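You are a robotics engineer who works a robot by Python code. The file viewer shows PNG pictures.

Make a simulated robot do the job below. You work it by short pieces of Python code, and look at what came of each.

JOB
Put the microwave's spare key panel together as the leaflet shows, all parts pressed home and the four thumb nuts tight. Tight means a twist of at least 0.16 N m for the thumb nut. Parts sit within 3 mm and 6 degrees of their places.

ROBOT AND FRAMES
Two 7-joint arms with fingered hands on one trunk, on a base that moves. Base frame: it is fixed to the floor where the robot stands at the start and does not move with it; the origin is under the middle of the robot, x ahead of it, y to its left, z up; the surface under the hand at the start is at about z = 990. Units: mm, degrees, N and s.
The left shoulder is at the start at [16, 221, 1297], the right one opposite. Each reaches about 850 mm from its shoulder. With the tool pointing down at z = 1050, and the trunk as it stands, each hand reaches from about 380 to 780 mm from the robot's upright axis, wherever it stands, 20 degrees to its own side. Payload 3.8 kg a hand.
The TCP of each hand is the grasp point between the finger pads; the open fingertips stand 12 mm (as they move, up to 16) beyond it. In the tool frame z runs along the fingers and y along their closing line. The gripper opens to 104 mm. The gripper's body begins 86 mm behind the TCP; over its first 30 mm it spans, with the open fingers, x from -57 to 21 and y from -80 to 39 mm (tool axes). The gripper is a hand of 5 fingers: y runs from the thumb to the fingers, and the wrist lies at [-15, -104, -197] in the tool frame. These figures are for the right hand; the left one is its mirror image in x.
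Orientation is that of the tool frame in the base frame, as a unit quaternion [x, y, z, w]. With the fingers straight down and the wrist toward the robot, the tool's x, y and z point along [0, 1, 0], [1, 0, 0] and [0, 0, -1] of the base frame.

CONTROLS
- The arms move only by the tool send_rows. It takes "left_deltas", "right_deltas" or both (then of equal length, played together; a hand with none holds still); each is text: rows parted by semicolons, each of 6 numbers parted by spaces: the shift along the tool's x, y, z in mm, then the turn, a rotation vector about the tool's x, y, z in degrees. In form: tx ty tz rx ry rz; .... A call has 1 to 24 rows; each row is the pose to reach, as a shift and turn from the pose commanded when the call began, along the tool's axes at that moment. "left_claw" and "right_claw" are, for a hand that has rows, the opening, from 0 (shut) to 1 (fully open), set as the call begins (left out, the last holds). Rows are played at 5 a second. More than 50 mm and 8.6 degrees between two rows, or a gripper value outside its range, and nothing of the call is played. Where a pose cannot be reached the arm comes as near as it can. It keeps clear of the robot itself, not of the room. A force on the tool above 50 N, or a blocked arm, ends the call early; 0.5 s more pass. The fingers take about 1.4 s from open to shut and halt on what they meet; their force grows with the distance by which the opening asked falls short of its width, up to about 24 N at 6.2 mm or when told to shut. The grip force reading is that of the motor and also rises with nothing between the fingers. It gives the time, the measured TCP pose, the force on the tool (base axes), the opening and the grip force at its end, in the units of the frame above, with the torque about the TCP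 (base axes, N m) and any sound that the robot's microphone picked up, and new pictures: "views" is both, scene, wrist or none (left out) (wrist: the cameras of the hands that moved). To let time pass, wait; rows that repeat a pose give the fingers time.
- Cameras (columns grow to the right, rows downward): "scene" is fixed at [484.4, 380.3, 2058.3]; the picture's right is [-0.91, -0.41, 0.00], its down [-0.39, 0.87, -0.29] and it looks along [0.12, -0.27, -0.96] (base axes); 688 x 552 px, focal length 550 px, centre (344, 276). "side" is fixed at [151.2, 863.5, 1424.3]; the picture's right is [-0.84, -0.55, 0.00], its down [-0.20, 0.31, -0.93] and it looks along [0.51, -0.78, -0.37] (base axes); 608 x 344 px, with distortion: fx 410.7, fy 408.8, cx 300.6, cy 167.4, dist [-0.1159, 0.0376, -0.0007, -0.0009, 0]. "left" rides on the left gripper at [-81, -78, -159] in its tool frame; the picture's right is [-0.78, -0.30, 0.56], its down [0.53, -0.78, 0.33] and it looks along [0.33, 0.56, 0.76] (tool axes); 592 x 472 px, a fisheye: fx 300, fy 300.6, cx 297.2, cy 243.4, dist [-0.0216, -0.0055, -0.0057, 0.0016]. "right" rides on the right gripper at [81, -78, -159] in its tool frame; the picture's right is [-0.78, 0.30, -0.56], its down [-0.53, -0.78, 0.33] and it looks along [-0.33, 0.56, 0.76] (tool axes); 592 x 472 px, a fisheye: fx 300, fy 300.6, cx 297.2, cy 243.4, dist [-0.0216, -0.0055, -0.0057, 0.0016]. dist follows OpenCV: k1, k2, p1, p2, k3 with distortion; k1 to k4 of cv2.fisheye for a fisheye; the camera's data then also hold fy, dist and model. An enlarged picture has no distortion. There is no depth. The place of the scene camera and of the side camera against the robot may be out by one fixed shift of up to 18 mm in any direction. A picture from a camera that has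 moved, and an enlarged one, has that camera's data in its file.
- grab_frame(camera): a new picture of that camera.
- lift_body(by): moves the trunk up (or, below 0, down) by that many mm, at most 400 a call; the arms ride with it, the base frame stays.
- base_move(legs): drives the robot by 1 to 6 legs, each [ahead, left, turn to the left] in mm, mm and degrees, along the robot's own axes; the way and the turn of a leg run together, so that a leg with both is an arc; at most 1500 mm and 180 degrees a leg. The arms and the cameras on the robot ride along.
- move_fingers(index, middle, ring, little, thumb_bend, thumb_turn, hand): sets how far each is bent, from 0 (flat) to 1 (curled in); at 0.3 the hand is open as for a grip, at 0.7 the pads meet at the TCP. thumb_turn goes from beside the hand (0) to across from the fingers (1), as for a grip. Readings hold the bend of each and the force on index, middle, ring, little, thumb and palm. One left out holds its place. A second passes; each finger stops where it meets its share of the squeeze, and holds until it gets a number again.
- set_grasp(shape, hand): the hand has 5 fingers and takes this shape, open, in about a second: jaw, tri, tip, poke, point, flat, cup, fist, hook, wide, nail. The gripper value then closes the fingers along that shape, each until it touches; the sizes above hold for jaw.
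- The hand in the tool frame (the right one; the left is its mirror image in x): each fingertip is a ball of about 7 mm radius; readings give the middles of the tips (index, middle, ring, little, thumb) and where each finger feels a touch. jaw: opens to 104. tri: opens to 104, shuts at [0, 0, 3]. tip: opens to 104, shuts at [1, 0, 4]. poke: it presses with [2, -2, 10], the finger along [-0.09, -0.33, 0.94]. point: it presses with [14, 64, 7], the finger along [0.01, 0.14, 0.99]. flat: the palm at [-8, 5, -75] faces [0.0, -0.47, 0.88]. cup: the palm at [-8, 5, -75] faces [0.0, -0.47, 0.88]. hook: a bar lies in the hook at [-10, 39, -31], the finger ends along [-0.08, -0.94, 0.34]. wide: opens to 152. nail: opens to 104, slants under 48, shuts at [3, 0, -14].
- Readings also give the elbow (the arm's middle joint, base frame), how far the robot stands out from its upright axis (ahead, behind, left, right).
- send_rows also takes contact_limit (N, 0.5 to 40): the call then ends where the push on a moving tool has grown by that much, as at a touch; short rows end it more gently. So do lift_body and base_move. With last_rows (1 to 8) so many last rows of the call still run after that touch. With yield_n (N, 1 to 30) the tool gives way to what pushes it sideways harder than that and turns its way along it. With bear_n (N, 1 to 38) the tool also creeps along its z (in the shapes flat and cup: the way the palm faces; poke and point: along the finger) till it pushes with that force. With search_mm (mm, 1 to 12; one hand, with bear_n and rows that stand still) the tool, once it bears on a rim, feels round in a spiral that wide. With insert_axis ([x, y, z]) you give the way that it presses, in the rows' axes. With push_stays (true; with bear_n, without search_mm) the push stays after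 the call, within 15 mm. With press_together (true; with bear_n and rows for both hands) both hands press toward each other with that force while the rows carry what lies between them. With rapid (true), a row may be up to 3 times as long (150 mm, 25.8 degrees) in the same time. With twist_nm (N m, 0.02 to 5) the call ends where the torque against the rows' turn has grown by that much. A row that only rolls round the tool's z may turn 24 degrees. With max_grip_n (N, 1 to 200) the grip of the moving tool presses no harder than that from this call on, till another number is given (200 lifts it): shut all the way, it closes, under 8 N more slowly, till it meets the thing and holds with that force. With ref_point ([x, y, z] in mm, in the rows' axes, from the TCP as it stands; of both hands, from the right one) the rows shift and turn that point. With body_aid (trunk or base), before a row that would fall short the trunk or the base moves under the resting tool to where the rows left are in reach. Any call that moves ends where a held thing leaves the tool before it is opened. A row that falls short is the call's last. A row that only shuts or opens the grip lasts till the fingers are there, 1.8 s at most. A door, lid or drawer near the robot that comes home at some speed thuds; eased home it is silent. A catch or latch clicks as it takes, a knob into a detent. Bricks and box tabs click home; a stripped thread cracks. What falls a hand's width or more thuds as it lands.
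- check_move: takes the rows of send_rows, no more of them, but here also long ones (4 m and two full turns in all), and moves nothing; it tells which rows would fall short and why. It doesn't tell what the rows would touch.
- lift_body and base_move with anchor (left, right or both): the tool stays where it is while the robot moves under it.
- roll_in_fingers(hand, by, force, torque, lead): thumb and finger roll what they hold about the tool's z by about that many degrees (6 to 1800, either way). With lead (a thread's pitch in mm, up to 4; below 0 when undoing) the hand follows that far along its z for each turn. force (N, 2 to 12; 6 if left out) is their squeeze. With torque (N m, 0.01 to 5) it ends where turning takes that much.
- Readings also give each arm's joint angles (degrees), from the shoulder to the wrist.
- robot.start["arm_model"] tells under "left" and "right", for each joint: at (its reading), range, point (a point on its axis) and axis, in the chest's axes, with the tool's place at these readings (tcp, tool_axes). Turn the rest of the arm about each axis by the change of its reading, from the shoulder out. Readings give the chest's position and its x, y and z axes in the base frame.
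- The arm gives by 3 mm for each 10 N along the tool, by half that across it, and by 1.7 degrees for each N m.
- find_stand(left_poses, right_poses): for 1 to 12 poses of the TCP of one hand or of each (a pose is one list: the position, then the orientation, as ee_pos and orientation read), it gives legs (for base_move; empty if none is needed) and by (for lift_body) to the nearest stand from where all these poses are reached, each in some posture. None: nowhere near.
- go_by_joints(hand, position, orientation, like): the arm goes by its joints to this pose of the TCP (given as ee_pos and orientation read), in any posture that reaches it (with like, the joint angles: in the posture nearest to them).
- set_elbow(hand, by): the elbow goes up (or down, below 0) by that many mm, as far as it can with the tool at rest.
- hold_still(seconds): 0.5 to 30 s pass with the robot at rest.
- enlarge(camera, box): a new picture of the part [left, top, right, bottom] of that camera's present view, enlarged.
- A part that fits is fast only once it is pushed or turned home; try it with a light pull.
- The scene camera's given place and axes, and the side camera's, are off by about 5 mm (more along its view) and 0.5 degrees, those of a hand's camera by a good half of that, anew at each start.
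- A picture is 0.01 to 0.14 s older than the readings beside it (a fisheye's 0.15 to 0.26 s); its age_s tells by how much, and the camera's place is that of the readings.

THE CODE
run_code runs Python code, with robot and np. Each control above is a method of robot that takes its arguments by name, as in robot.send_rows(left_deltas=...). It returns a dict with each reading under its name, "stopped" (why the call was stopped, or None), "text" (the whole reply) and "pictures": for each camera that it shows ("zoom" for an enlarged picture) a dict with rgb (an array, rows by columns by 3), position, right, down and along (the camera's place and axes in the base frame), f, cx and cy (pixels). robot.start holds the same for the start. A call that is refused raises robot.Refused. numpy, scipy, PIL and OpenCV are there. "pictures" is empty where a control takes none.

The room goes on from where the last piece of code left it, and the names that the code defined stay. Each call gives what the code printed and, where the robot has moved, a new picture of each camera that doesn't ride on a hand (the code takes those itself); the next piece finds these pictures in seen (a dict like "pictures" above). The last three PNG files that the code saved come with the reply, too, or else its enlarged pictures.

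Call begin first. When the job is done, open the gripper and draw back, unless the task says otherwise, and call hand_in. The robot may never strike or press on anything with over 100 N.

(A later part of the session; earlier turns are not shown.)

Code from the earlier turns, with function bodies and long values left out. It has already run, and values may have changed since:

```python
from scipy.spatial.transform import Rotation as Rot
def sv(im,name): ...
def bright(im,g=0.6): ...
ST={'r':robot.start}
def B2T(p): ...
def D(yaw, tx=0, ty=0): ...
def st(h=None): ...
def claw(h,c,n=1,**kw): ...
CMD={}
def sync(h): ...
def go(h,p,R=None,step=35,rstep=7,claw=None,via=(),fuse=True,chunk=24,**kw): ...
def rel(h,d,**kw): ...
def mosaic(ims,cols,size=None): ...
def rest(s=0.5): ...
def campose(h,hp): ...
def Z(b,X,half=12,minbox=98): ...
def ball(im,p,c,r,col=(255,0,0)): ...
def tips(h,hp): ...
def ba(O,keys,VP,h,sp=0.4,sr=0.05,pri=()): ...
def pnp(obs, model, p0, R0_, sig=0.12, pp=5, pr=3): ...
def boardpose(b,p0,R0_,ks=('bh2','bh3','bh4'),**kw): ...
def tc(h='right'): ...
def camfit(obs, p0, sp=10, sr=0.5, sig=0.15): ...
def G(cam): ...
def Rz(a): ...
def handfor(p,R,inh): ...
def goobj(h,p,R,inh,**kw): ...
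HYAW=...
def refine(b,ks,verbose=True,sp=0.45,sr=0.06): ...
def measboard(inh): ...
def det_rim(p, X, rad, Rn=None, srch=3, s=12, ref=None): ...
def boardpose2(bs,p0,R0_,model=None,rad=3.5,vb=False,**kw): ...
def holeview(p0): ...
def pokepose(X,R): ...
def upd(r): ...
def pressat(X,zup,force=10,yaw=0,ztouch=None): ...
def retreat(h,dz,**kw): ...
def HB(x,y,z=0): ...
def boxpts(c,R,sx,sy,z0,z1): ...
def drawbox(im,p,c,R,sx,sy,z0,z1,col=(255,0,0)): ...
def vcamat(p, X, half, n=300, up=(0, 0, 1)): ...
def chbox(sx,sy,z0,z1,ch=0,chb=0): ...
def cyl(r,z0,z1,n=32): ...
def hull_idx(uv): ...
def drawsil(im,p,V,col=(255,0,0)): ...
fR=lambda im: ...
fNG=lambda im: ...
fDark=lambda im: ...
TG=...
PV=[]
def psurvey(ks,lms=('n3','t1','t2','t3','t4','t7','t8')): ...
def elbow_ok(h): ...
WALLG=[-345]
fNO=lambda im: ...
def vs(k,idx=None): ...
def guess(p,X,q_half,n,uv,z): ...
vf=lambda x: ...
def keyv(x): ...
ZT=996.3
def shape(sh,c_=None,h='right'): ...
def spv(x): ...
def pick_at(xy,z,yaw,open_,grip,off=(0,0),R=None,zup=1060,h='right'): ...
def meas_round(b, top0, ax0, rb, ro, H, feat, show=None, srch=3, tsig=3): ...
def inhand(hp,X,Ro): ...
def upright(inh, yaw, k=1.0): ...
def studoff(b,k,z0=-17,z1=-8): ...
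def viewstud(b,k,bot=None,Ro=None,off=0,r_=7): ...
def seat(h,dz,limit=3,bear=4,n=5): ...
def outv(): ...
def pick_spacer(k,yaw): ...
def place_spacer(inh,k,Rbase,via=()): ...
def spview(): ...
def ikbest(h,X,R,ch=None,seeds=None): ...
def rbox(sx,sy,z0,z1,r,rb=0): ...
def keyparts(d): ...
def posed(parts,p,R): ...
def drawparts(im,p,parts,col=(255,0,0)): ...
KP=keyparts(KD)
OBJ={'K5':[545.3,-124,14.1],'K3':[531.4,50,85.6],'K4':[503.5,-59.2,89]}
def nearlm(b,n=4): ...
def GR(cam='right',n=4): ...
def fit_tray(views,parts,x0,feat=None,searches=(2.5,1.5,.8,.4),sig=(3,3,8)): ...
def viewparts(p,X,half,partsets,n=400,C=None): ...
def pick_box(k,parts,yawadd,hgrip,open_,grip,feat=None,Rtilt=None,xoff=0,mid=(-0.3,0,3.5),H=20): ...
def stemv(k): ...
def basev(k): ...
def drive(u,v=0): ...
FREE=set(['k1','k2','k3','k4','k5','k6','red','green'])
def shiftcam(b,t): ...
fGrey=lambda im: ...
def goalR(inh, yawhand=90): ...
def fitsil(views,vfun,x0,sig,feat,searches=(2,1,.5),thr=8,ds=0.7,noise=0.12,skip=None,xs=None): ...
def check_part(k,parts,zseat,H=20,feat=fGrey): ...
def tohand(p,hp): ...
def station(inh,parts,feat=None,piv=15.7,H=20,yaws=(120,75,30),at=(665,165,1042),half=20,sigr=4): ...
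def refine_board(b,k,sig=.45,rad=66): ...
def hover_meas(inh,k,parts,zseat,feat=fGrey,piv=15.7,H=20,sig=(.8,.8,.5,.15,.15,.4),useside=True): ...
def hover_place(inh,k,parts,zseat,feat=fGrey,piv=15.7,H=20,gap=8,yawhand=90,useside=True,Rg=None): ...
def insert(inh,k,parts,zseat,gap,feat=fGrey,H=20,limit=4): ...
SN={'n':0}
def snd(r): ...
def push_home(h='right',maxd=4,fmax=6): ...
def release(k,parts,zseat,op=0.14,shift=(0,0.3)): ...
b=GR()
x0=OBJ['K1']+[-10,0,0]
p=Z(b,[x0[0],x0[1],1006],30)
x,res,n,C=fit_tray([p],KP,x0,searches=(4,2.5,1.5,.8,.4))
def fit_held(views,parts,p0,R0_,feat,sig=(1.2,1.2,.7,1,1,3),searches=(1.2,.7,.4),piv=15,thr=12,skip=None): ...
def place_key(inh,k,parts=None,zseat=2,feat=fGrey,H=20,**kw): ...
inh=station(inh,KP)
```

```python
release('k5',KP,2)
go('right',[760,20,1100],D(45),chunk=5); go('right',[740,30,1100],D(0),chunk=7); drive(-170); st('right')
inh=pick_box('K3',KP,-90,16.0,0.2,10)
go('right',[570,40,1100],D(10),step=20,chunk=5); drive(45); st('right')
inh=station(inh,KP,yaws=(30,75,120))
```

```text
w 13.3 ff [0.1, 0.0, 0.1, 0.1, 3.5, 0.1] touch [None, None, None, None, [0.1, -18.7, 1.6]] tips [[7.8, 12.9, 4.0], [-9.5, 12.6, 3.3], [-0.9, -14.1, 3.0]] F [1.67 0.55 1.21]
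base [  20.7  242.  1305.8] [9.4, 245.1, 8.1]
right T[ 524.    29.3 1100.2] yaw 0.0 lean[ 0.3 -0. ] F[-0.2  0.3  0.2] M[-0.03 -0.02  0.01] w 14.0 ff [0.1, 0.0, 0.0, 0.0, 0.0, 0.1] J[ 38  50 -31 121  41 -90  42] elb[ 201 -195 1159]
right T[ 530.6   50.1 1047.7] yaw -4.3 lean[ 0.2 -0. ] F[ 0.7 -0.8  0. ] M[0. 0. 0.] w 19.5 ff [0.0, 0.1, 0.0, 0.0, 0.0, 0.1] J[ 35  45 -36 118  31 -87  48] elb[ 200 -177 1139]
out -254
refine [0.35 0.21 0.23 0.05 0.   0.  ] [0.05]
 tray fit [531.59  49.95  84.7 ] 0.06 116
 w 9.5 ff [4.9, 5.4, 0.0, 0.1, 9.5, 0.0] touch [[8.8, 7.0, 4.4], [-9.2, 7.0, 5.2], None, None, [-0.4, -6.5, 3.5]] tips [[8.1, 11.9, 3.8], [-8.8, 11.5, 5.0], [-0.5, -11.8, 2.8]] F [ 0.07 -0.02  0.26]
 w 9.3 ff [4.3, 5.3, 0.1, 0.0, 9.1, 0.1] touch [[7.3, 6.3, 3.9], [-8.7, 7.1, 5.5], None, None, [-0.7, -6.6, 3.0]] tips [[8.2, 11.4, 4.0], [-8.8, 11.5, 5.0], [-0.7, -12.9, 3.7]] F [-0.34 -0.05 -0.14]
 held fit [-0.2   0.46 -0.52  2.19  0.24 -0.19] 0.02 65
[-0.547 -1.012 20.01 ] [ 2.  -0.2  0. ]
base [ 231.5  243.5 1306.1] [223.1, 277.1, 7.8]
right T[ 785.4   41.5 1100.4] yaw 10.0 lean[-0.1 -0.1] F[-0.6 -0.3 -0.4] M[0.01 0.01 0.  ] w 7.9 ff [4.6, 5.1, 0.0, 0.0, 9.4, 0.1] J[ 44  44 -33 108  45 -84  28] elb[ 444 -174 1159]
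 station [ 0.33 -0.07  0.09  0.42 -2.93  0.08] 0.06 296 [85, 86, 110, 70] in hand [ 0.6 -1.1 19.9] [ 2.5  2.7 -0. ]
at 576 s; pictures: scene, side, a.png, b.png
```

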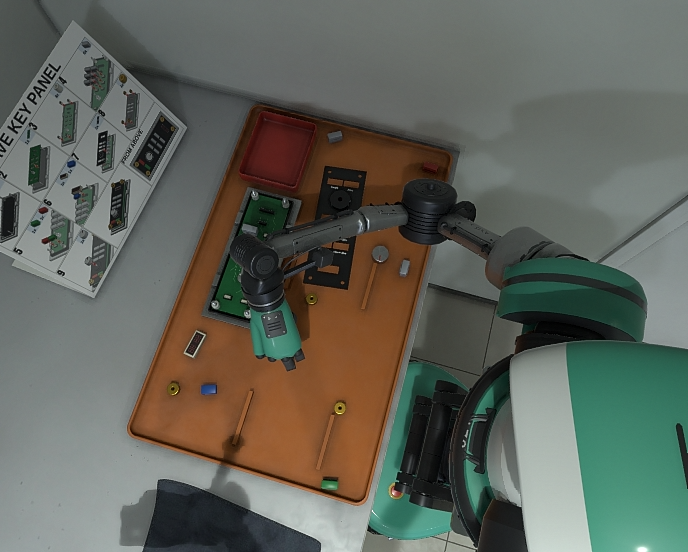

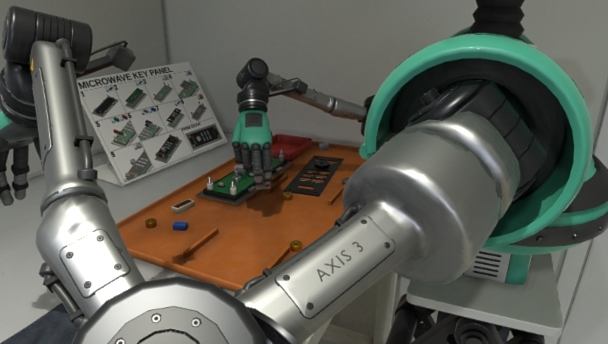

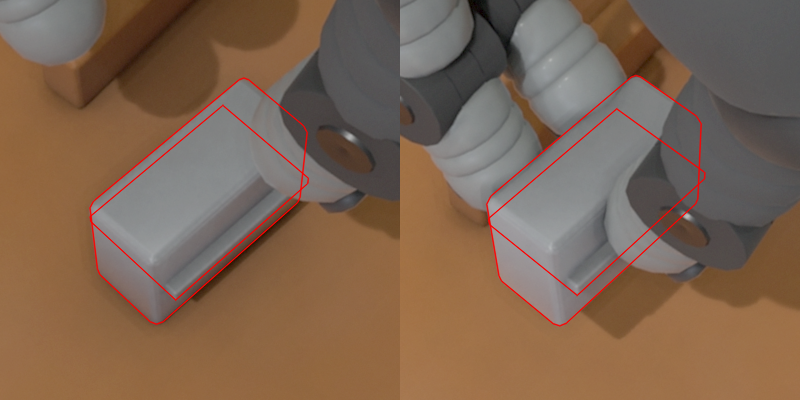

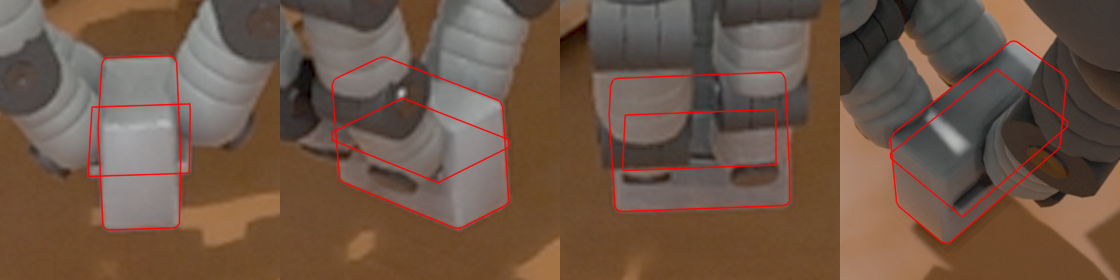

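```python
go('right',[730,60,1095],D(95),chunk=5)
place_key(inh,'k2'); release('k2',KP,2)
import shutil; shutil.copy('a.png','c.png')
go('right',[760,-20,1100],D(45),chunk=5); go('right',[720,-40,1100],D(0),chunk=7); drive(-185); st('right')
inh=pick_box('K4',KP,-90,16.0,0.2,10)
go('right',[545,-20,1100],D(10),step=20,chunk=5); drive(45); st('right')
inh=station(inh,KP,yaws=(30,75,120))
```

```text
right T[ 788.5  -46.  1047.4] yaw 90.5 lean[2.7 2.5] F[-0.3 -1.4 -0.1] M[-0.01  0.01 -0.01] w 8.3 ff [4.4, 5.7, 0.0, 0.0, 9.5, 0.0] J[ 54  43 -35  65  93 -94 -80] elb[ 471 -165 1193]
refine [-0.52  0.2  -0.17  0.04 -0.02 -0.  ] [0.12 0.1  0.01]
 board refine right ['k6', 'k4'] [-0.37 -0.36 -0.13] 0.07 16
 board refine side ['red', 'k6', 'green', 'k4'] [-0.47 -0.65  0.22] 0.17 64
 held fit [-0.07  0.15 -0.02 -0.01  0.12 -0.11] 0.14 103
 part - seat [ 0.13 -0.34  9.49] yaw,pitch,roll [ 0.  -0.1  0. ] [50, 78]
  SOUND ['heard: snap']
 w 8.4 ff [4.7, 5.5, 0.1, 0.0, 10.1, 0.1] touch [[9.2, 6.4, 4.7], [-8.2, 6.5, 5.6], None, None, [0.5, -7.6, 3.0]] tips [[8.6, 11.7, 4.3], [-8.0, 11.0, 4.2], [0.2, -12.4, 3.7]] F [ 0.53 -0.63  2.51]
refine [-0.22  0.48  0.12  0.04 -0.    0.  ] [0.1  0.08 0.04]
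 board refine right ['k6', 'k4'] [-0.24  0.04 -0.03] 0.07 9
 board refine side ['red', 'k6', 'green', 'k4'] [-0.3  -0.41  0.16] 0.17 61
 held fit [-0.06  0.12 -0.09 -0.21  0.54  0.41] 0.06 143
 part - seat [ 0.07 -0.05 -0.13] yaw,pitch,roll [ 0.5 -0.6  0.3] [64, 101]
after insert True -0.13
 w 12.3 ff [0.0, 0.0, 0.0, 0.0, 0.0, 0.0] touch None tips [[9.2, 13.9, 4.6], [-7.7, 14.3, 5.0], [-0.6, -16.3, 2.3]] F [ 0.01 -0.08  0.03]
base [   5.   241.6 1305.5] [-3.9, 247.2, 8.1]
right T[ 490.7  -40.9 1100.1] yaw 0.0 lean[0.  0.2] F[ 0.  -0.4 -0.8] M[-0.01 -0.03  0.  ] w 12.3 ff [0.0, 0.1, 0.1, 0.0, 0.1, 0.1] J[ 36  71 -30 123  55 -75  42] elb[ 127 -249 1228]
right T[ 504.1  -59.1 1048.5] yaw -0.9 lean[0.2 0.1] F[-0.6 -0.   0.2] M[-0.   -0.02  0.01] w 17.7 ff [0.0, 0.0, 0.0, 0.0, 0.1, 0.0] J[ 30  71 -32 118  50 -67  42] elb[ 123 -248 1223]
out -326
refine [-0.35 -0.16  0.36 -0.02 -0.    0.09] [0.05 0.5  0.1  0.13]
 tray fit [503.83 -58.86  88.94] 0.06 104
 w 8.6 ff [4.9, 6.2, 0.1, 0.0, 9.9, 0.0] touch [[9.2, 6.6, 4.6], [-9.1, 6.9, 6.5], None, None, [0.1, -7.1, 2.4]] tips [[8.8, 11.1, 3.2], [-7.7, 11.0, 4.9], [0.0, -12.2, 2.7]] F [0.2  0.13 0.11]
 w 7.4 ff [5.0, 5.8, 0.0, 0.0, 10.3, 0.0] touch [[9.0, 6.3, 3.9], [-7.4, 5.8, 5.2], None, None, [0.4, -7.2, 3.3]] tips [[7.5, 10.2, 3.3], [-7.7, 11.0, 4.9], [0.0, -12.2, 2.7]] F [-0.12  0.33 -0.07]
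 held fit [-1.41  0.62 -0.95  2.37  0.87 -1.19] 0.02 63
[-1.991 -1.306 20.424] [ 2.4 -1.   1.3]
base [ 236.   244.  1305.4] [220.9, 276.7, 7.9]
right T[ 775.4  -20.6 1101. ] yaw 9.8 lean[-0.1 -0.2] F[ 0.2  0.1 -0.4] M[0.   0.   0.01] w 6.4 ff [5.9, 4.8, 0.0, 0.1, 10.1, 0.0] J[ 44  58 -34 110  56 -76  26] elb[ 407 -219 1198]
 station [-0.28  0.01 -0.29 -0.53 -3.79  0.89] 0.06 281 [79, 93, 113, 64] in hand [-1.2 -1.2 20.7] [1.9 2.8 0.5]
at 620 s; pictures: scene, side, c.png, a.png, b.png
```

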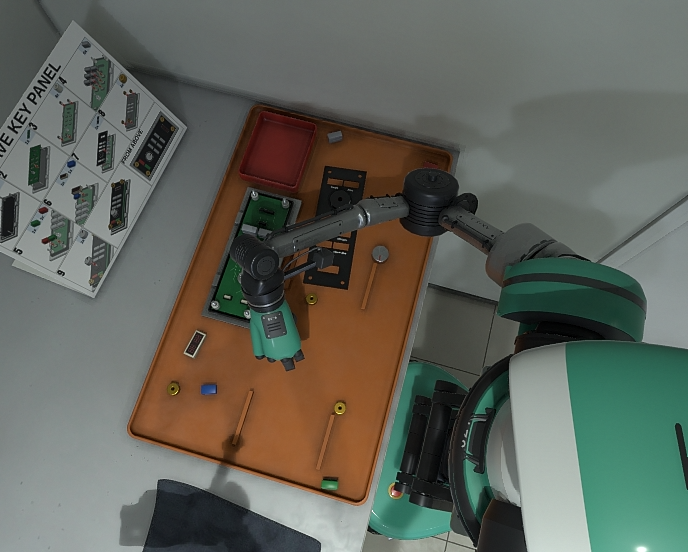

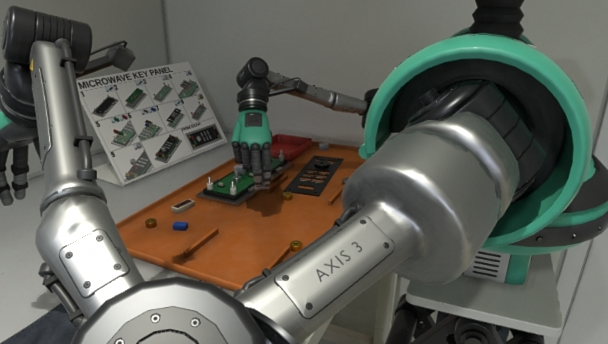

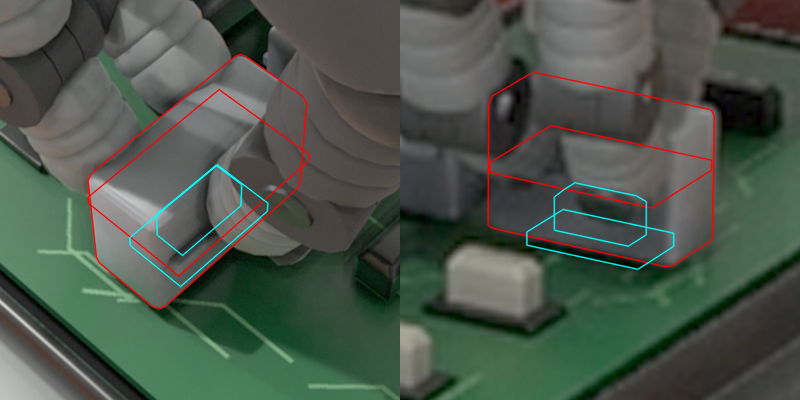

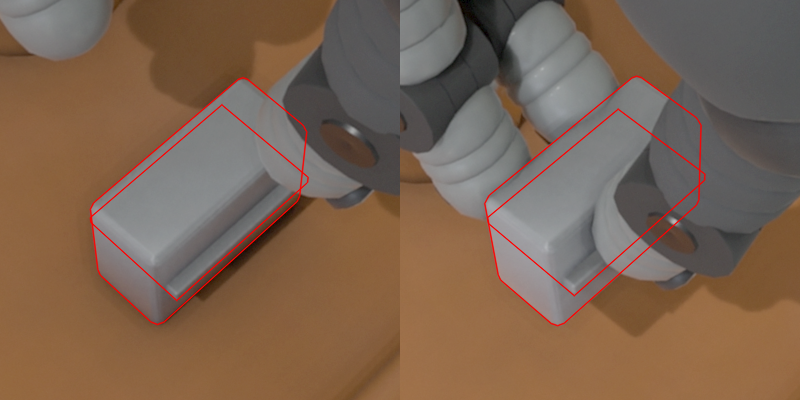

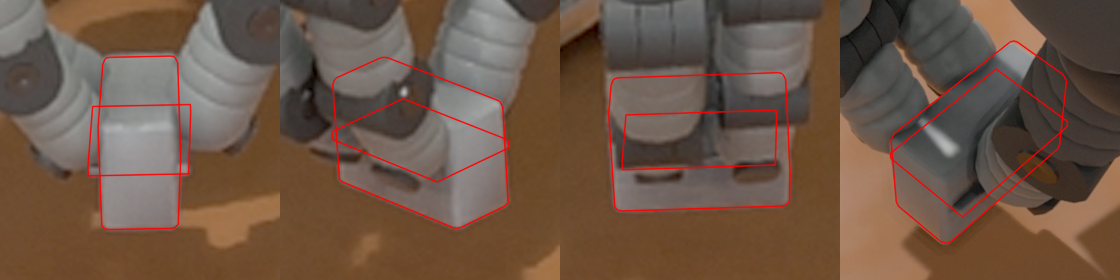

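```python
BOFF=np.zeros(3)
def refine_board(b,k,sig=.45,rad=66):
    global BOFF
    side=b['cam']=='side'
    ks=[j for j in FREE if np.hypot(*(np.array(TG[j])-TG[k]))<(rad if not side else 260) and j!=k]
    x=BOFF*[1,1,1 if side else 0]
    if ks:
        c0=np.mean([HB(*TG[j],4) for j in ks],0); p=Z(b,c0,max(14,max(np.abs(HB(*TG[j])-c0)[:2].max() for j in ks)+12)*(.5 if side else 1))
        if p is not None:
            x1,res,n,C=fitsil([p],lambda x:[stemv(j)+x for j in ks],x,[sig,sig,sig*.6],fR,searches=(.9,.5),noise=.25,ds=1.5,thr=12)
            if n>=15: x=x1
            if side: BOFF=x.copy()
            print(' board refine',b['cam'],np.round(x,2),n)
    return shiftcam(b,x)
def hover_meas(inh,k,parts,zseat,feat=fGrey,piv=15.7,H=20,sig=(.8,.8,.5,.15,.15,.4),useside=True,half=28):
    rest(); bs=refine_board(G('side'),k); b=refine_board(GR(),k); hp=b['hp']; p0,R0_=hp[0]+hp[1].apply(inh[0]),hp[1]*inh[1]
    pr=Z(b,p0+[0,0,H/2-4],half); ps=Z(bs,p0+[0,0,H/2],20)
    p1,R1,C=fit_held([pr,ps] if useside else [pr],parts,p0,R0_,feat,sig=sig,piv=3,thr=8)
    T=HB(*TG[k],zseat); e=R1.as_euler('zyx',degrees=True); e[0]=(e[0]-HYAW+90)%180-90
    print(' part - seat',np.round(p1-T,2),'yaw,pitch,roll',np.round(e,1),[len(c[1]) for c in C])
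    sets=[(posed(parts,p1,R1),(255,0,0))]+([([stemv(k),basev(k)],(0,255,255))] if k in FREE else [])+([([SOCK[k]],(0,255,255))] if k in SOCK else [])
    sv(mosaic([viewparts(pr,p1+[0,0,H/2-5],half,sets,400),viewparts(ps,p1+[0,0,H/2-5],half,sets,400)],2),'a.png')
    return inhand(CMD['right'],p1,R1),p1,R1
SOCK={'rel':HB(*TG['rel'])+Rz(HYAW).apply(chbox(16,5.2,0,5,1)),'disp':HB(*TG['disp'])+Rz(HYAW).apply(chbox(32,5.2,0,5,1))}
go('right',[730,60,1095],D(95),chunk=5)
place_key(inh,'k4'); release('k4',KP,2)
go('right',[780,-60,1100],D(40),chunk=5); go('right',[740,-150,1100],D(-20),chunk=4); drive(0); st('right')
go('right',[680,-215,1085],D(-35),chunk=4); st('right'); print(outv())
d=psurvey(['K6','red','n4'],('t3','t4','t7','t8')); sv(bright(d['base']['rgb']),'b.png')
views=[d['K6'],PV[4]['K6'],PV[3]['K6']]
x,res,n,C=fit_tray(views[1:],KP,[724,-313,30],searches=(4,2.5,1.5,.8,.4)); print(x,res,n); OBJ['K6']=x
sv(mosaic([viewparts(p,[x[0],x[1],1008],30,[(posed(KP,[x[0],x[1],ZT],Rz(x[2])),(255,0,0))],300) for p in views],3),'c.png')
```

```text
right T[ 787.1  -13.6 1046.8] yaw 90.9 lean[3.  1.9] F[-0.6  0.2 -0.4] M[ 0.04  0.01 -0.03] w 6.5 ff [4.7, 5.1, 0.0, 0.0, 9.4, 0.0] J[ 56  45 -42  70  97 -89 -76] elb[ 470 -170 1193]
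 board refine side [-0.32 -0.45  0.15] 39
refine [-0.69  0.42  0.14  0.02 -0.    0.03] [0.09 0.03 0.06 0.19]
 board refine right [-0.32 -0.45  0.  ] 2
 held fit [-0.17 -0.05  0.11  0.09  0.15  0.17] 0.09 65
 part - seat [-0.05  1.71  9.23] yaw,pitch,roll [ 0.1 -0.2 -0.1] [53, 36]
 board refine side [-0.3  -0.6   0.25] 42
refine [-0.6   1.11  0.11  0.02  0.    0.04] [0.09 0.06 0.07 0.19]
 board refine right [-0.3 -0.6  0. ] 5
 held fit [-0.28 -0.07  0.41 -0.09  0.16 -0.94] 0.11 71
 part - seat [0.31 0.36 9.15] yaw,pitch,roll [-1.  -0.3  0.1] [55, 45]
  SOUND ['heard: snap']
 w 8.5 ff [5.0, 6.8, 0.0, 0.0, 10.6, 0.1] touch [[9.0, 6.3, 3.5], [-8.0, 6.8, 6.2], None, None, [0.4, -6.4, 2.7]] tips [[9.4, 10.5, 4.0], [-8.2, 10.4, 4.0], [-1.1, -11.2, 2.4]] F [ 1.61 -0.3   1.48]
 board refine side [-0.46 -0.83  0.32] 45
refine [-0.11  0.51  0.07  0.01  0.01  0.03] [0.11 0.03 0.06 0.18]
 board refine right [-0.46 -0.83  0.  ] 2
 held fit [-0.05  0.04  0.45 -0.17  0.32  1.92] 0.06 120
 part - seat [ 0.13  0.62 -0.11] yaw,pitch,roll [ 1.9 -0.4  0.2] [63, 70]
after insert True -0.11
 w 13.5 ff [0.0, 0.0, 0.0, 0.1, 2.3, 0.0] touch [None, None, None, None, [0.5, -18.7, 2.1]] tips [[8.6, 12.7, 3.7], [-8.0, 13.4, 4.1], [-1.4, -14.5, 1.6]] F [1.36 0.78 0.1 ]
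base [ 188.4  243.1 1304.7] [179.9, 270.3, 8.0]
right T[ 694.4 -149.8 1102.3] yaw -19.9 lean[0.1 0.1] F[ 0.7  0.4 -0.4] M[-0.01 -0.01  0.01] w 14.5 ff [0.0, 0.0, 0.0, 0.1, 0.0, 0.1] J[ 42  80 -38 113  56 -72  52] elb[ 294 -262 1269]
right T[ 681.3 -215.4 1083.4] yaw -35.1 lean[0.1 0.3] F[-0.6 -0.8  0.3] M[ 0.02  0.01 -0.01] w 14.5 ff [0.0, 0.0, 0.0, 0.0, 0.0, 0.1] J[ 38  86 -39 110  54 -71  64] elb[ 273 -267 1287]
-333
refine [-0.14  0.42 -0.01 -0.01 -0.02 -0.01] [0.1  0.09 0.25 0.21]
[ 721.598 -310.361   31.367] 0.0629882781543488 286
at 644 s; pictures: scene, side, a.png, b.png, c.png
```

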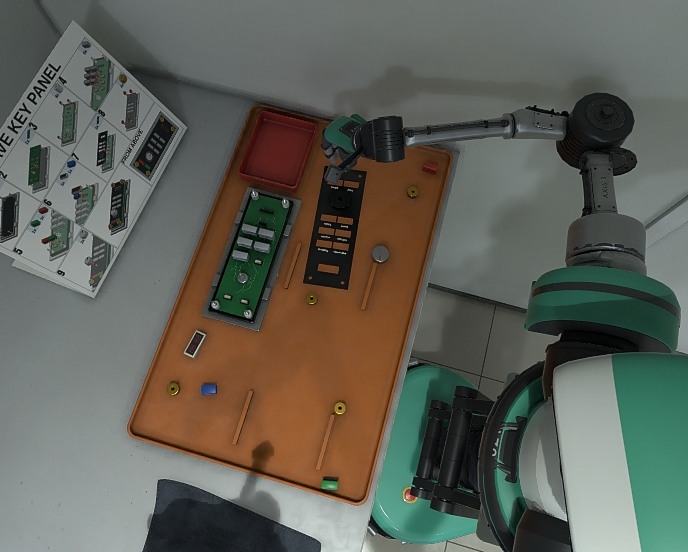

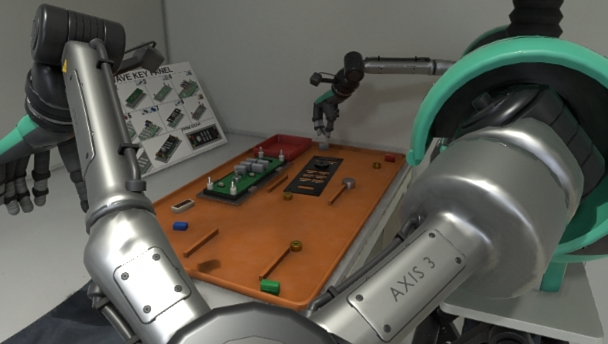

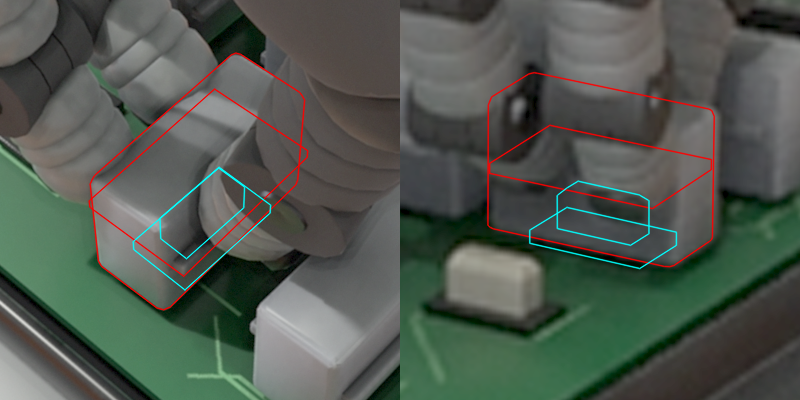

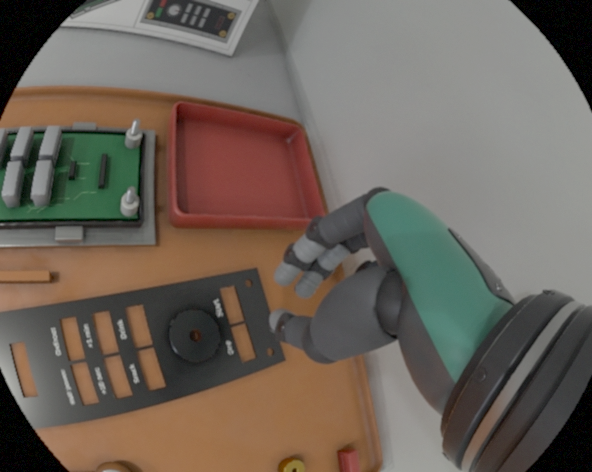

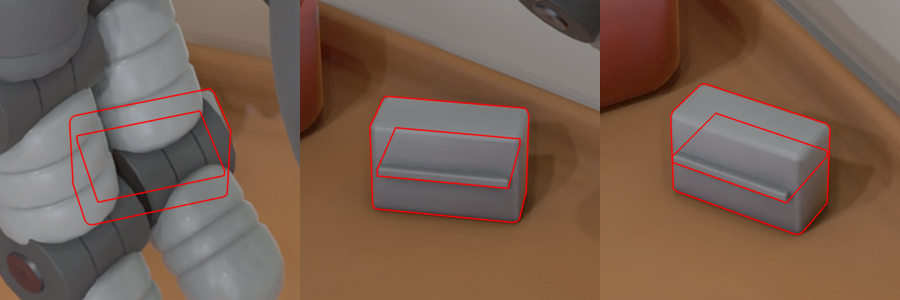

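```python
WALLG[0]=-361
claw('right',0.185); go('right',[715,-265,1075],D(-58.6),chunk=3); rest(); st('right'); print(outv())
go('right',[720,-285,1070],D(-58.6),chunk=3,step=8,contact_limit=3); rest(); st('right'); print(outv(),ST['r']['stands out'],B2T(ST['r']['chest position']))
b=GR(); sv(bright(b['rgb']),'a.png')
```

```text
right T[ 715.5 -264.6 1074.4] yaw -58.5 lean[-0.1 -0.1] F[-0.3 -0.4 -0.1] M[ 0.01 -0.03  0.02] w 19.2 ff [0.0, 0.0, 0.0, 0.0, 0.0, 0.0] J[ 44  70 -39  94  40 -87  73] elb[ 326 -248 1237]
-323
right T[ 720.2 -286.2 1069.4] yaw -58.5 lean[-0.1 -0.1] F[-0.2  0.1  0.3] M[ 0.02 -0.01 -0.03] w 19.2 ff [0.0, 0.0, 0.0, 0.0, 0.1, 0.1] J[ 45  70 -38  90  40 -84  71] elb[ 327 -247 1237]
-344 [562.0, 346.0, 560.0, 586.0] [ 190.27   242.277 1305.7  ]
refine [-0.05  0.28  0.05 -0.01 -0.01 -0.01] [0.27 0.2 ]
at 649 s; pictures: scene, side, a.png
```

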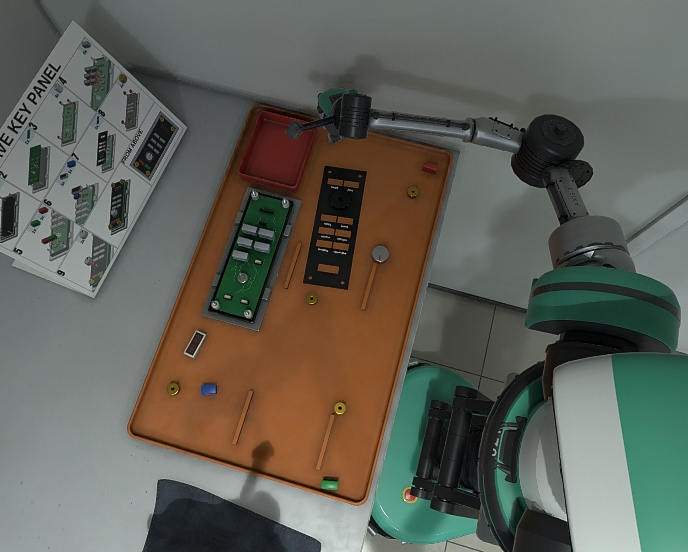

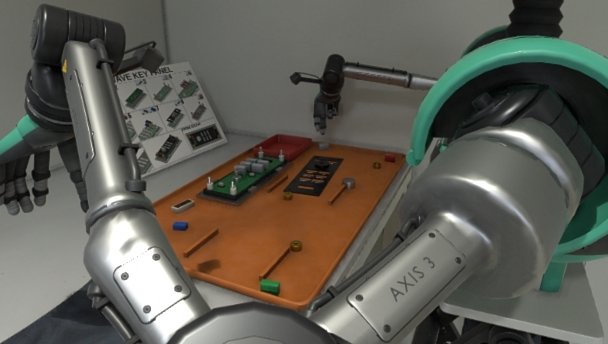

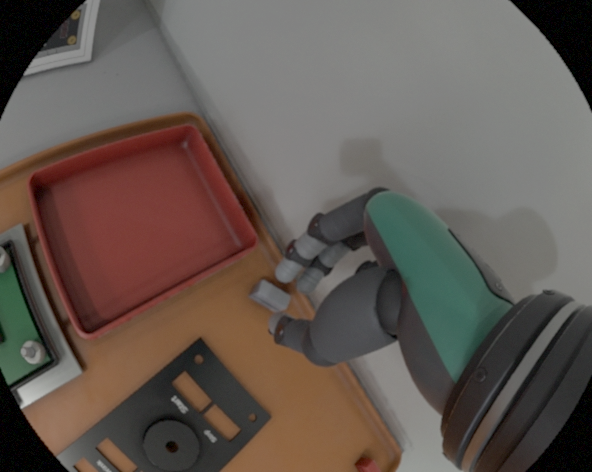

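```python
go('right',[700,-220,1085],D(-40),chunk=3); shape('tip',0.42)
go('right',[700,-215,1085],D(0,0,-20),chunk=3); st('right'); print(outv())
x=OBJ['K6']; Rk=D(x[2],0,-35); mid=np.array([0.6,0,3.4]); tgt=np.r_[x[:2],ZT+15.2]
go('right',[710,-250,1075],Rk,chunk=3); st('right'); print(outv())
go('right',tgt+[0,12,30]-Rk.apply(mid),Rk,step=10,chunk=2,contact_limit=3); rest(); st('right'); print(outv()); tc()
b=GR(); p=Z(b,[x[0],x[1],1008],30); x1,res,n,C=fit_tray([p],KP,x); print(x1,res,n)
sv(viewparts(p,[x[0],x[1],1012],32,[(posed(KP,[x1[0],x1[1],ZT],Rz(x1[2])),(255,0,0))]),'a.png'); print(CMD['right'][0]-b['hp'][0])
```

```text
right T[ 701.9 -215.6 1085.1] yaw 0.2 lean[  0.2 -19.6] F[ 0.4  0.6 -0.2] M[-0.01  0.02 -0.01] w 43.2 ff [0.0, 0.1, 0.0, 0.0, 0.0, 0.1] J[ 38  82 -39 109  51 -64  24] elb[ 282 -264 1276]
-333
right T[ 708.6 -248.9 1074.8] yaw 31.4 lean[ 17.1 -28.2] F[ 0.7 -0.3  0. ] M[-0.01 -0.01  0.01] w 43.2 ff [0.1, 0.0, 0.1, 0.0, 0.0, 0.1] J[ 32  94 -43 107  61 -34 -11] elb[ 249 -271 1314]
-332
right T[ 722.2 -297.3 1044.2] yaw 31.3 lean[ 17.1 -28.1] F[-0.3 -0.2 -0.5] M[ 0.02 -0.    0.04] w 43.2 ff [0.0, 0.0, 0.1, 0.0, 0.0, 0.1] J[ 30  90 -44  96  69 -29 -24] elb[ 262 -269 1295]
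-328
 w 43.2 ff [0.0, 0.0, 0.1, 0.0, 0.0, 0.1] touch None tips [[0.0, 28.7, 4.4], [-8.8, -3.7, -47.9], [-0.4, -30.6, 3.7]] F [ 0.49 -0.09  0.  ]
refine [-0.58  0.87  0.09  0.03 -0.01  0.01] [0.35 0.55]
[ 721.527 -310.306   31.152] 0.061404141311828336 150
[ 0.181 -1.028  0.438]
at 662 s; pictures: scene, side, a.png
```

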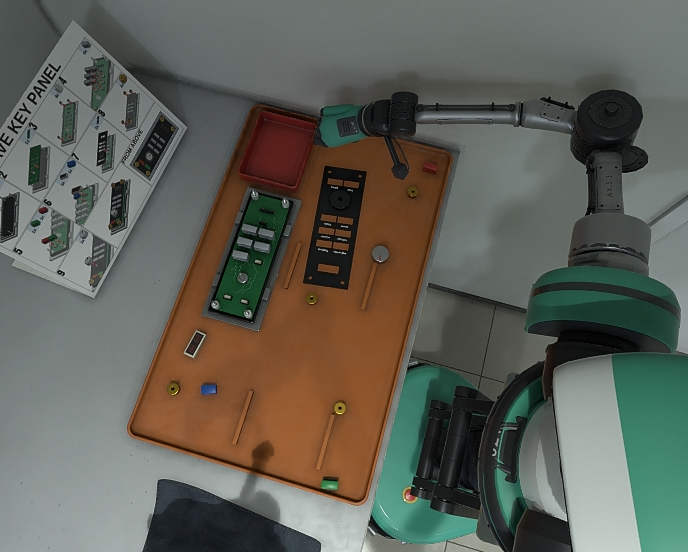

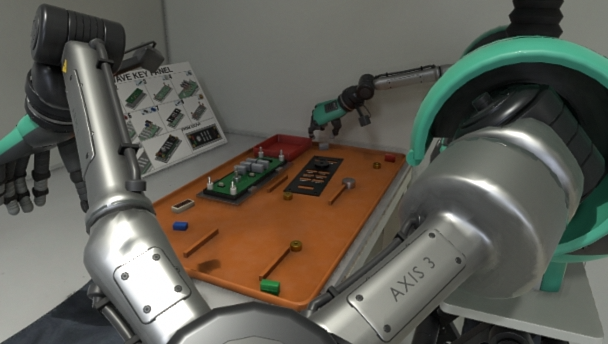

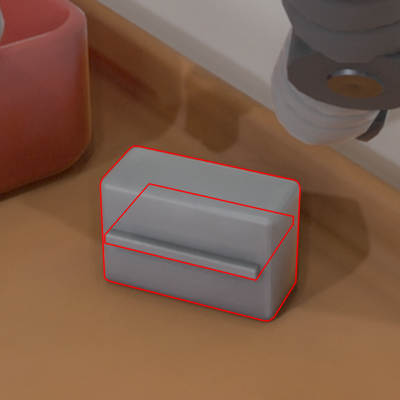

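```python
corr=np.array([0.1,-0.7,0.3]); claw('right',0.365,2)
go('right',tgt+corr+[0,0,18]-Rk.apply(mid),Rk,step=6,contact_limit=3,fuse=False)
r=go('right',tgt+corr-Rk.apply(mid),Rk,step=3,contact_limit=2.5,fuse=False); rest(); tc(); print(outv())
if not r['stopped']:
    claw('right',0,3,max_grip_n=5); rest(); tc(); zpick=CMD['right'][0][2]
    inh=inhand((CMD['right'][0]-corr,CMD['right'][1]),np.r_[x1[:2],ZT],Rz(x1[2]))
    rel('right',[0,3,15],step=5); rel('right',[-10,30,45],step=12,chunk=3); rest(); tc(); st('right')
    b=G('right'); hp=b['hp']; p0,R0_=hp[0]+hp[1].apply(inh[0]),hp[1]*inh[1]; p=Z(b,p0+[0,0,10],30)
    sv(viewparts(p,p0+[0,0,10],28,[(posed(KP,p0,R0_),(255,0,0))]),'a.png')
```

```text
w 39.0 ff [0.0, 0.0, 0.0, 0.1, 0.0, 0.0] touch None tips [[-0.6, 26.4, 3.7], [-8.8, -3.7, -47.9], [0.0, -27.4, 2.5]] F [-0.14  0.1  -0.29]
-339
 w 26.3 ff [4.5, 0.0, 0.1, 0.0, 4.5, 0.0] touch [[0.2, 14.7, 3.8], None, None, None, [0.3, -15.1, 3.4]] tips [[0.5, 20.4, 3.7], [-9.7, -2.8, -56.8], [-0.2, -21.1, 3.1]] F [0.22 0.17 0.31]
 w 27.2 ff [4.5, 0.1, 0.1, 0.1, 4.6, 0.0] touch [[1.2, 14.5, 3.4], None, None, None, [-0.5, -14.9, 2.3]] tips [[0.5, 20.4, 3.7], [-9.7, -2.8, -56.8], [-0.2, -21.1, 3.1]] F [ 0.33 -0.04  0.03]
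right T[ 711.  -276.2 1075.1] yaw 31.3 lean[ 16.9 -28.1] F[ 0.7 -0.5  1.3] M[-0.   -0.01 -0.01] w 27.2 ff [4.5, 0.1, 0.1, 0.1, 4.6, 0.0] J[ 31  94 -42 102  67 -32 -18] elb[ 249 -270 1315]
at 672 s; pictures: scene, side, a.png
```

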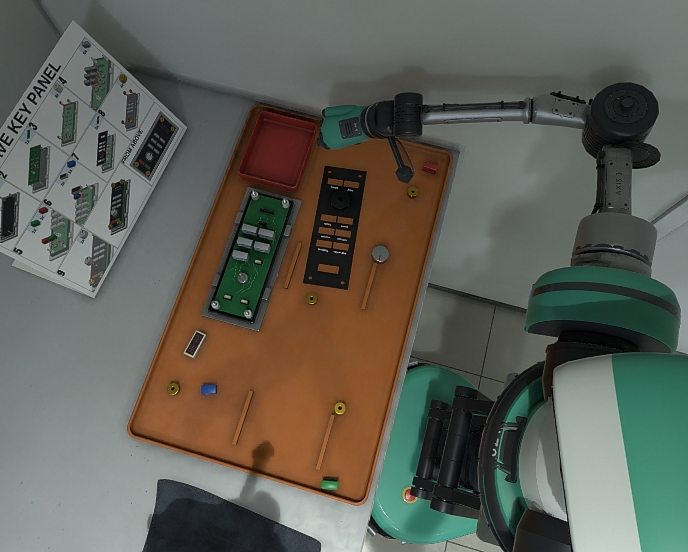

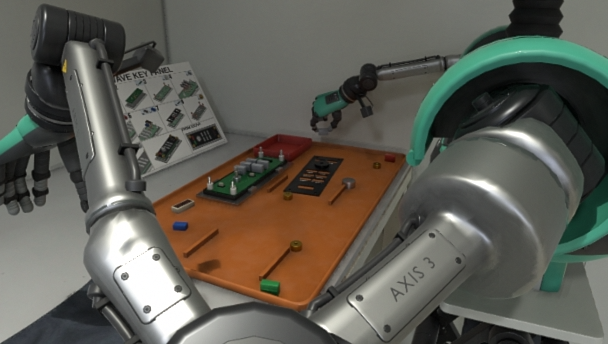

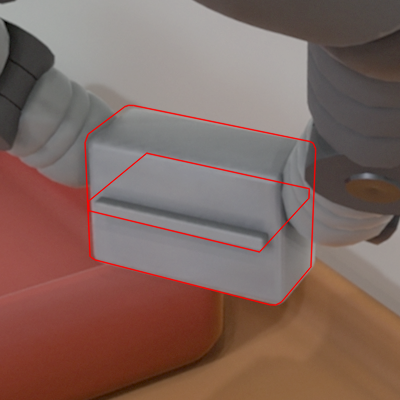

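```python
WALLG[0]=-352
go('right',[700,-220,1085],step=20,chunk=3); upd(robot.set_elbow(hand='right',by=-70)); rest(); sync('right'); st('right')
go('right',[690,140,1080],Rk,step=25,chunk=3); st('right')
def setdown(xy,zpick,op):
    go('right',[xy[0],xy[1],zpick+10],step=12,chunk=3); r=go('right',[xy[0],xy[1],zpick-2],step=1,contact_limit=1.5,fuse=False); rest(); tc()
    X=CMD['right'][0]+CMD['right'][1].apply(inh[0]); yw=(CMD['right'][1]*inh[1]).as_euler('zyx',degrees=True)[0]
    rel('right',[0,0,0.6],fuse=False); claw('right',op,2); rel('right',[0,0,50],step=8); return np.array([X[0],X[1],yw])
x0=setdown([690,140],zpick,0.42); print(x0); st('right')
go('right',[680,120,1095],D(60),chunk=4); shape('tri',0.2)
rest(); b=GR(); p=Z(b,[x0[0],x0[1],1006],30); x,res,n,C=fit_tray([p],KP,x0,searches=(4,2.5,1.5,.8,.4)); print(x,res,n); OBJ['K6']=x
sv(viewparts(p,[x[0],x[1],1008],30,[(posed(KP,[x[0],x[1],ZT],Rz(x[2])),(255,0,0))],300),'c.png')
```

```text
right T[ 699.  -219.5 1085.6] yaw 31.2 lean[ 17.2 -28.1] F[ 0.3 -0.5  0.5] M[-0.04  0.01 -0.01] w 26.9 ff [3.8, 0.1, 0.0, 0.0, 3.8, 0.0] J[ 110   94 -115  114   57  -43   -9] elb[ 239 -272 1285]
right T[ 690.2  139.3 1081.5] yaw 31.3 lean[ 17.1 -28.1] F[-0.1 -0.1 -0.1] M[ 0.04 -0.02  0.  ] w 26.6 ff [3.9, 0.0, 0.0, 0.1, 3.8, 0.0] J[ 102   39 -108  122   40  -79   50] elb[ 473 -138 1332]
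STOPPED: stopped in row 13 (right hand): the force on the tool changed by as much as was asked; the commanded pose now lies on the row's line, as far along as the tool got
 w 28.9 ff [4.6, 0.0, 0.1, 0.1, 4.1, 0.1] touch [[1.0, 15.2, 3.7], None, None, None, [0.1, -15.1, 1.6]] tips [[1.1, 18.4, 3.2], [-9.7, -2.8, -56.8], [-0.2, -20.4, 2.4]] F [ 0.1  -0.06  1.45]
[691.19  137.82   31.083]
right T[ 689.8  139.7 1064.9] yaw 31.3 lean[ 17.2 -27.9] F[-0.1  0.7  0.5] M[-0.03  0.    0.01] w 43.7 ff [0.1, 0.0, 0.0, 0.0, 0.0, 0.0] J[ 100   38 -109  122   39  -79   51] elb[ 474 -137 1321]
refine [-0.03  0.3  -0.36  0.01 -0.05 -0.01] [0.04 0.05]
[690.512 136.574  32.466] 0.03041132369931517 125
at 699 s; pictures: scene, side, c.png
```

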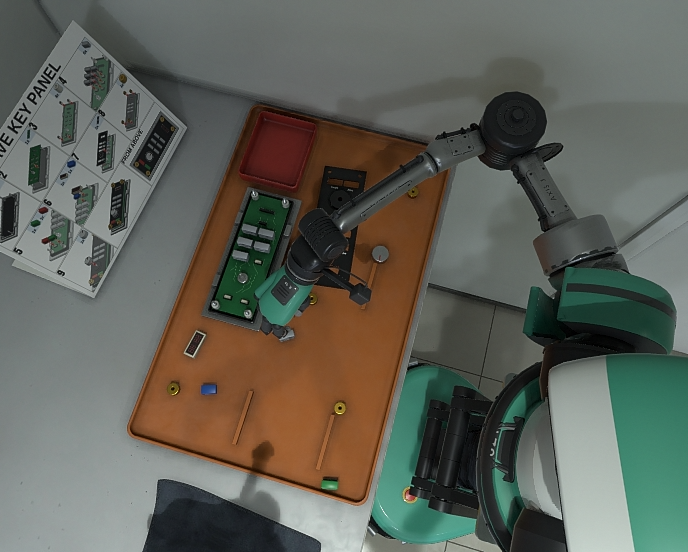

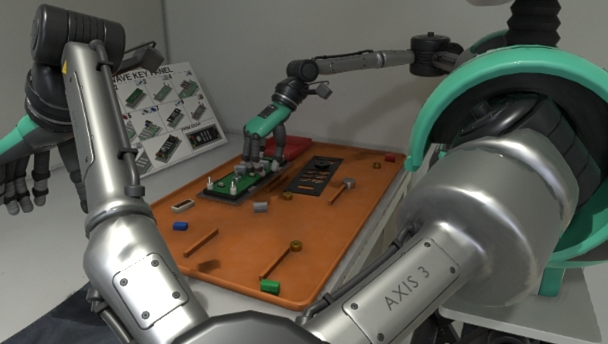

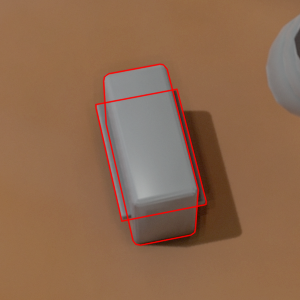

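```python
def elbow_to(z,h='right'):
    e=B2T(ST['r'][h+'_elbow'])[2]
    if abs(e-z)>25: upd(robot.set_elbow(hand=h,by=float(z-e))); rest(); sync(h)
elbow_to(1190); drive(45); st('right')
inh=pick_box('K6',KP,90,16.0,0.2,10)
rel('right',[0,0,45],step=15); inh=station(inh,KP)
go('right',[730,60,1095],D(70),chunk=5)
place_key(inh,'k6'); release('k6',KP,2)
sd_=G('side'); p=Z(sd_,[806,10,1020],60); sv(bright(p['rgb']),'b.png')
```

```text
base [ 236.3  243.4 1297.9] [224.1, 273.2, 8.1]
right T[ 727.2  120.2 1094.3] yaw 60.2 lean[ 0.  -0.3] F[ 0.1  1.3 -1. ] M[ 0.01 -0.01 -0.02] w 20.7 ff [0.1, 0.1, 0.1, 0.0, 0.1, 0.1] J[ 55  50 -47 109  80 -73 -13] elb[ 454 -191 1192]
right T[ 689.7  135.  1048.7] yaw 122.5 lean[ 0.1 -0.1] F[-0.6  0.3 -0.2] M[ 0.02 -0.01 -0.01] w 20.7 ff [0.1, 0.0, 0.0, 0.0, 0.1, 0.1] J[ 58  36 -52  89  99 -97 -75] elb[ 494 -133 1174]
out -211
refine [ 1.    1.78 -0.   -0.13  0.05  0.47] [0.41 0.07 0.17]
 tray fit [692.17 136.58  31.8 ] 0.09 106
 w 9.4 ff [5.2, 4.6, 0.0, 0.0, 9.7, 0.1] touch [[8.8, 7.2, 4.4], [-8.3, 7.9, 3.4], None, None, [-0.6, -5.4, 3.8]] tips [[8.8, 12.4, 4.6], [-7.8, 13.1, 3.1], [-0.2, -11.1, 3.1]] F [0.   0.02 0.45]
 w 10.4 ff [5.2, 4.2, 0.0, 0.1, 9.1, 0.0] touch [[9.6, 6.6, 4.2], [-7.6, 6.4, 4.0], None, None, [1.0, -6.6, 3.2]] tips [[8.8, 12.4, 4.6], [-8.0, 12.1, 3.1], [0.9, -12.1, 3.3]] F [-0.07 -0.03 -0.25]
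 held fit [-0.1   0.19 -0.64 -0.77 -0.39  0.32] 0.03 63
[-0.393 -0.037 20.135] [ 0.8 -0.6 -0.5]
 station [ 0.07 -0.69  0.34  0.79  1.64 -1.72] 0.06 305 [112, 85, 81, 67] in hand [-0.  -0.5 19.8] [0.  1.  1.3]
right T[ 789.4   12.9 1048.6] yaw 91.3 lean[ 0.8 -0.3] F[-0.3  0.1 -0.3] M[-0.01 -0.03 -0.02] w 9.6 ff [4.7, 4.2, 0.0, 0.1, 8.9, 0.0] J[ 59  42 -44  71  95 -90 -71] elb[ 484 -160 1190]
 board refine side [-0.42 -0.99  0.45] 25
refine [-0.33  0.9   0.09  0.02  0.01  0.04] [0.06 0.04 0.04 0.14]
 held fit [ 0.55  0.32 -0.6  -0.09 -0.12  0.29] 0.06 66
 part - seat [1.11 1.93 9.76] yaw,pitch,roll [ 0.1  0.1 -0.3] [53, 36]
 board refine side [-0.37 -1.05  0.5 ] 26
refine [-0.07  0.63  0.13  0.01  0.01  0.02] [0.1  0.01 0.04 0.19]
 held fit [ 0.29  0.2  -0.33 -0.07 -0.12  0.67] 0.06 78
 part - seat [-0.1   0.25  8.91] yaw,pitch,roll [ 0.4  0.  -0.2] [61, 40]
  SOUND ['heard: snap']
 w 9.4 ff [4.2, 4.7, 0.1, 0.1, 8.5, 0.0] touch [[8.1, 6.2, 3.6], [-8.6, 7.7, 5.7], None, None, [-0.3, -7.4, 2.9]] tips [[8.7, 10.8, 4.1], [-8.8, 11.1, 3.7], [0.2, -12.0, 3.4]] F [ 1.07 -0.3   0.93]
 board refine side [-0.36 -1.08  0.52] 26
refine [-0.49  0.52  0.18  0.02 -0.    0.03] [0.08 0.02 0.04 0.19]
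 held fit [ 0.46  0.35 -0.44  0.14 -0.33  0.53] 0.06 126
 part - seat [ 0.04  0.77 -0.37] yaw,pitch,roll [ 0.3 -0.2 -0. ] [64, 68]
after insert True -0.37
 w 12.7 ff [0.1, 0.2, 0.0, 0.0, 1.8, 0.1] touch [None, None, None, None, [0.0, -17.2, 1.7]] tips [[8.4, 14.3, 3.6], [-9.9, 13.0, 2.6], [0.6, -13.6, 3.0]] F [0.84 0.13 1.35]
at 740 s; pictures: scene, side, a.png, b.png
```

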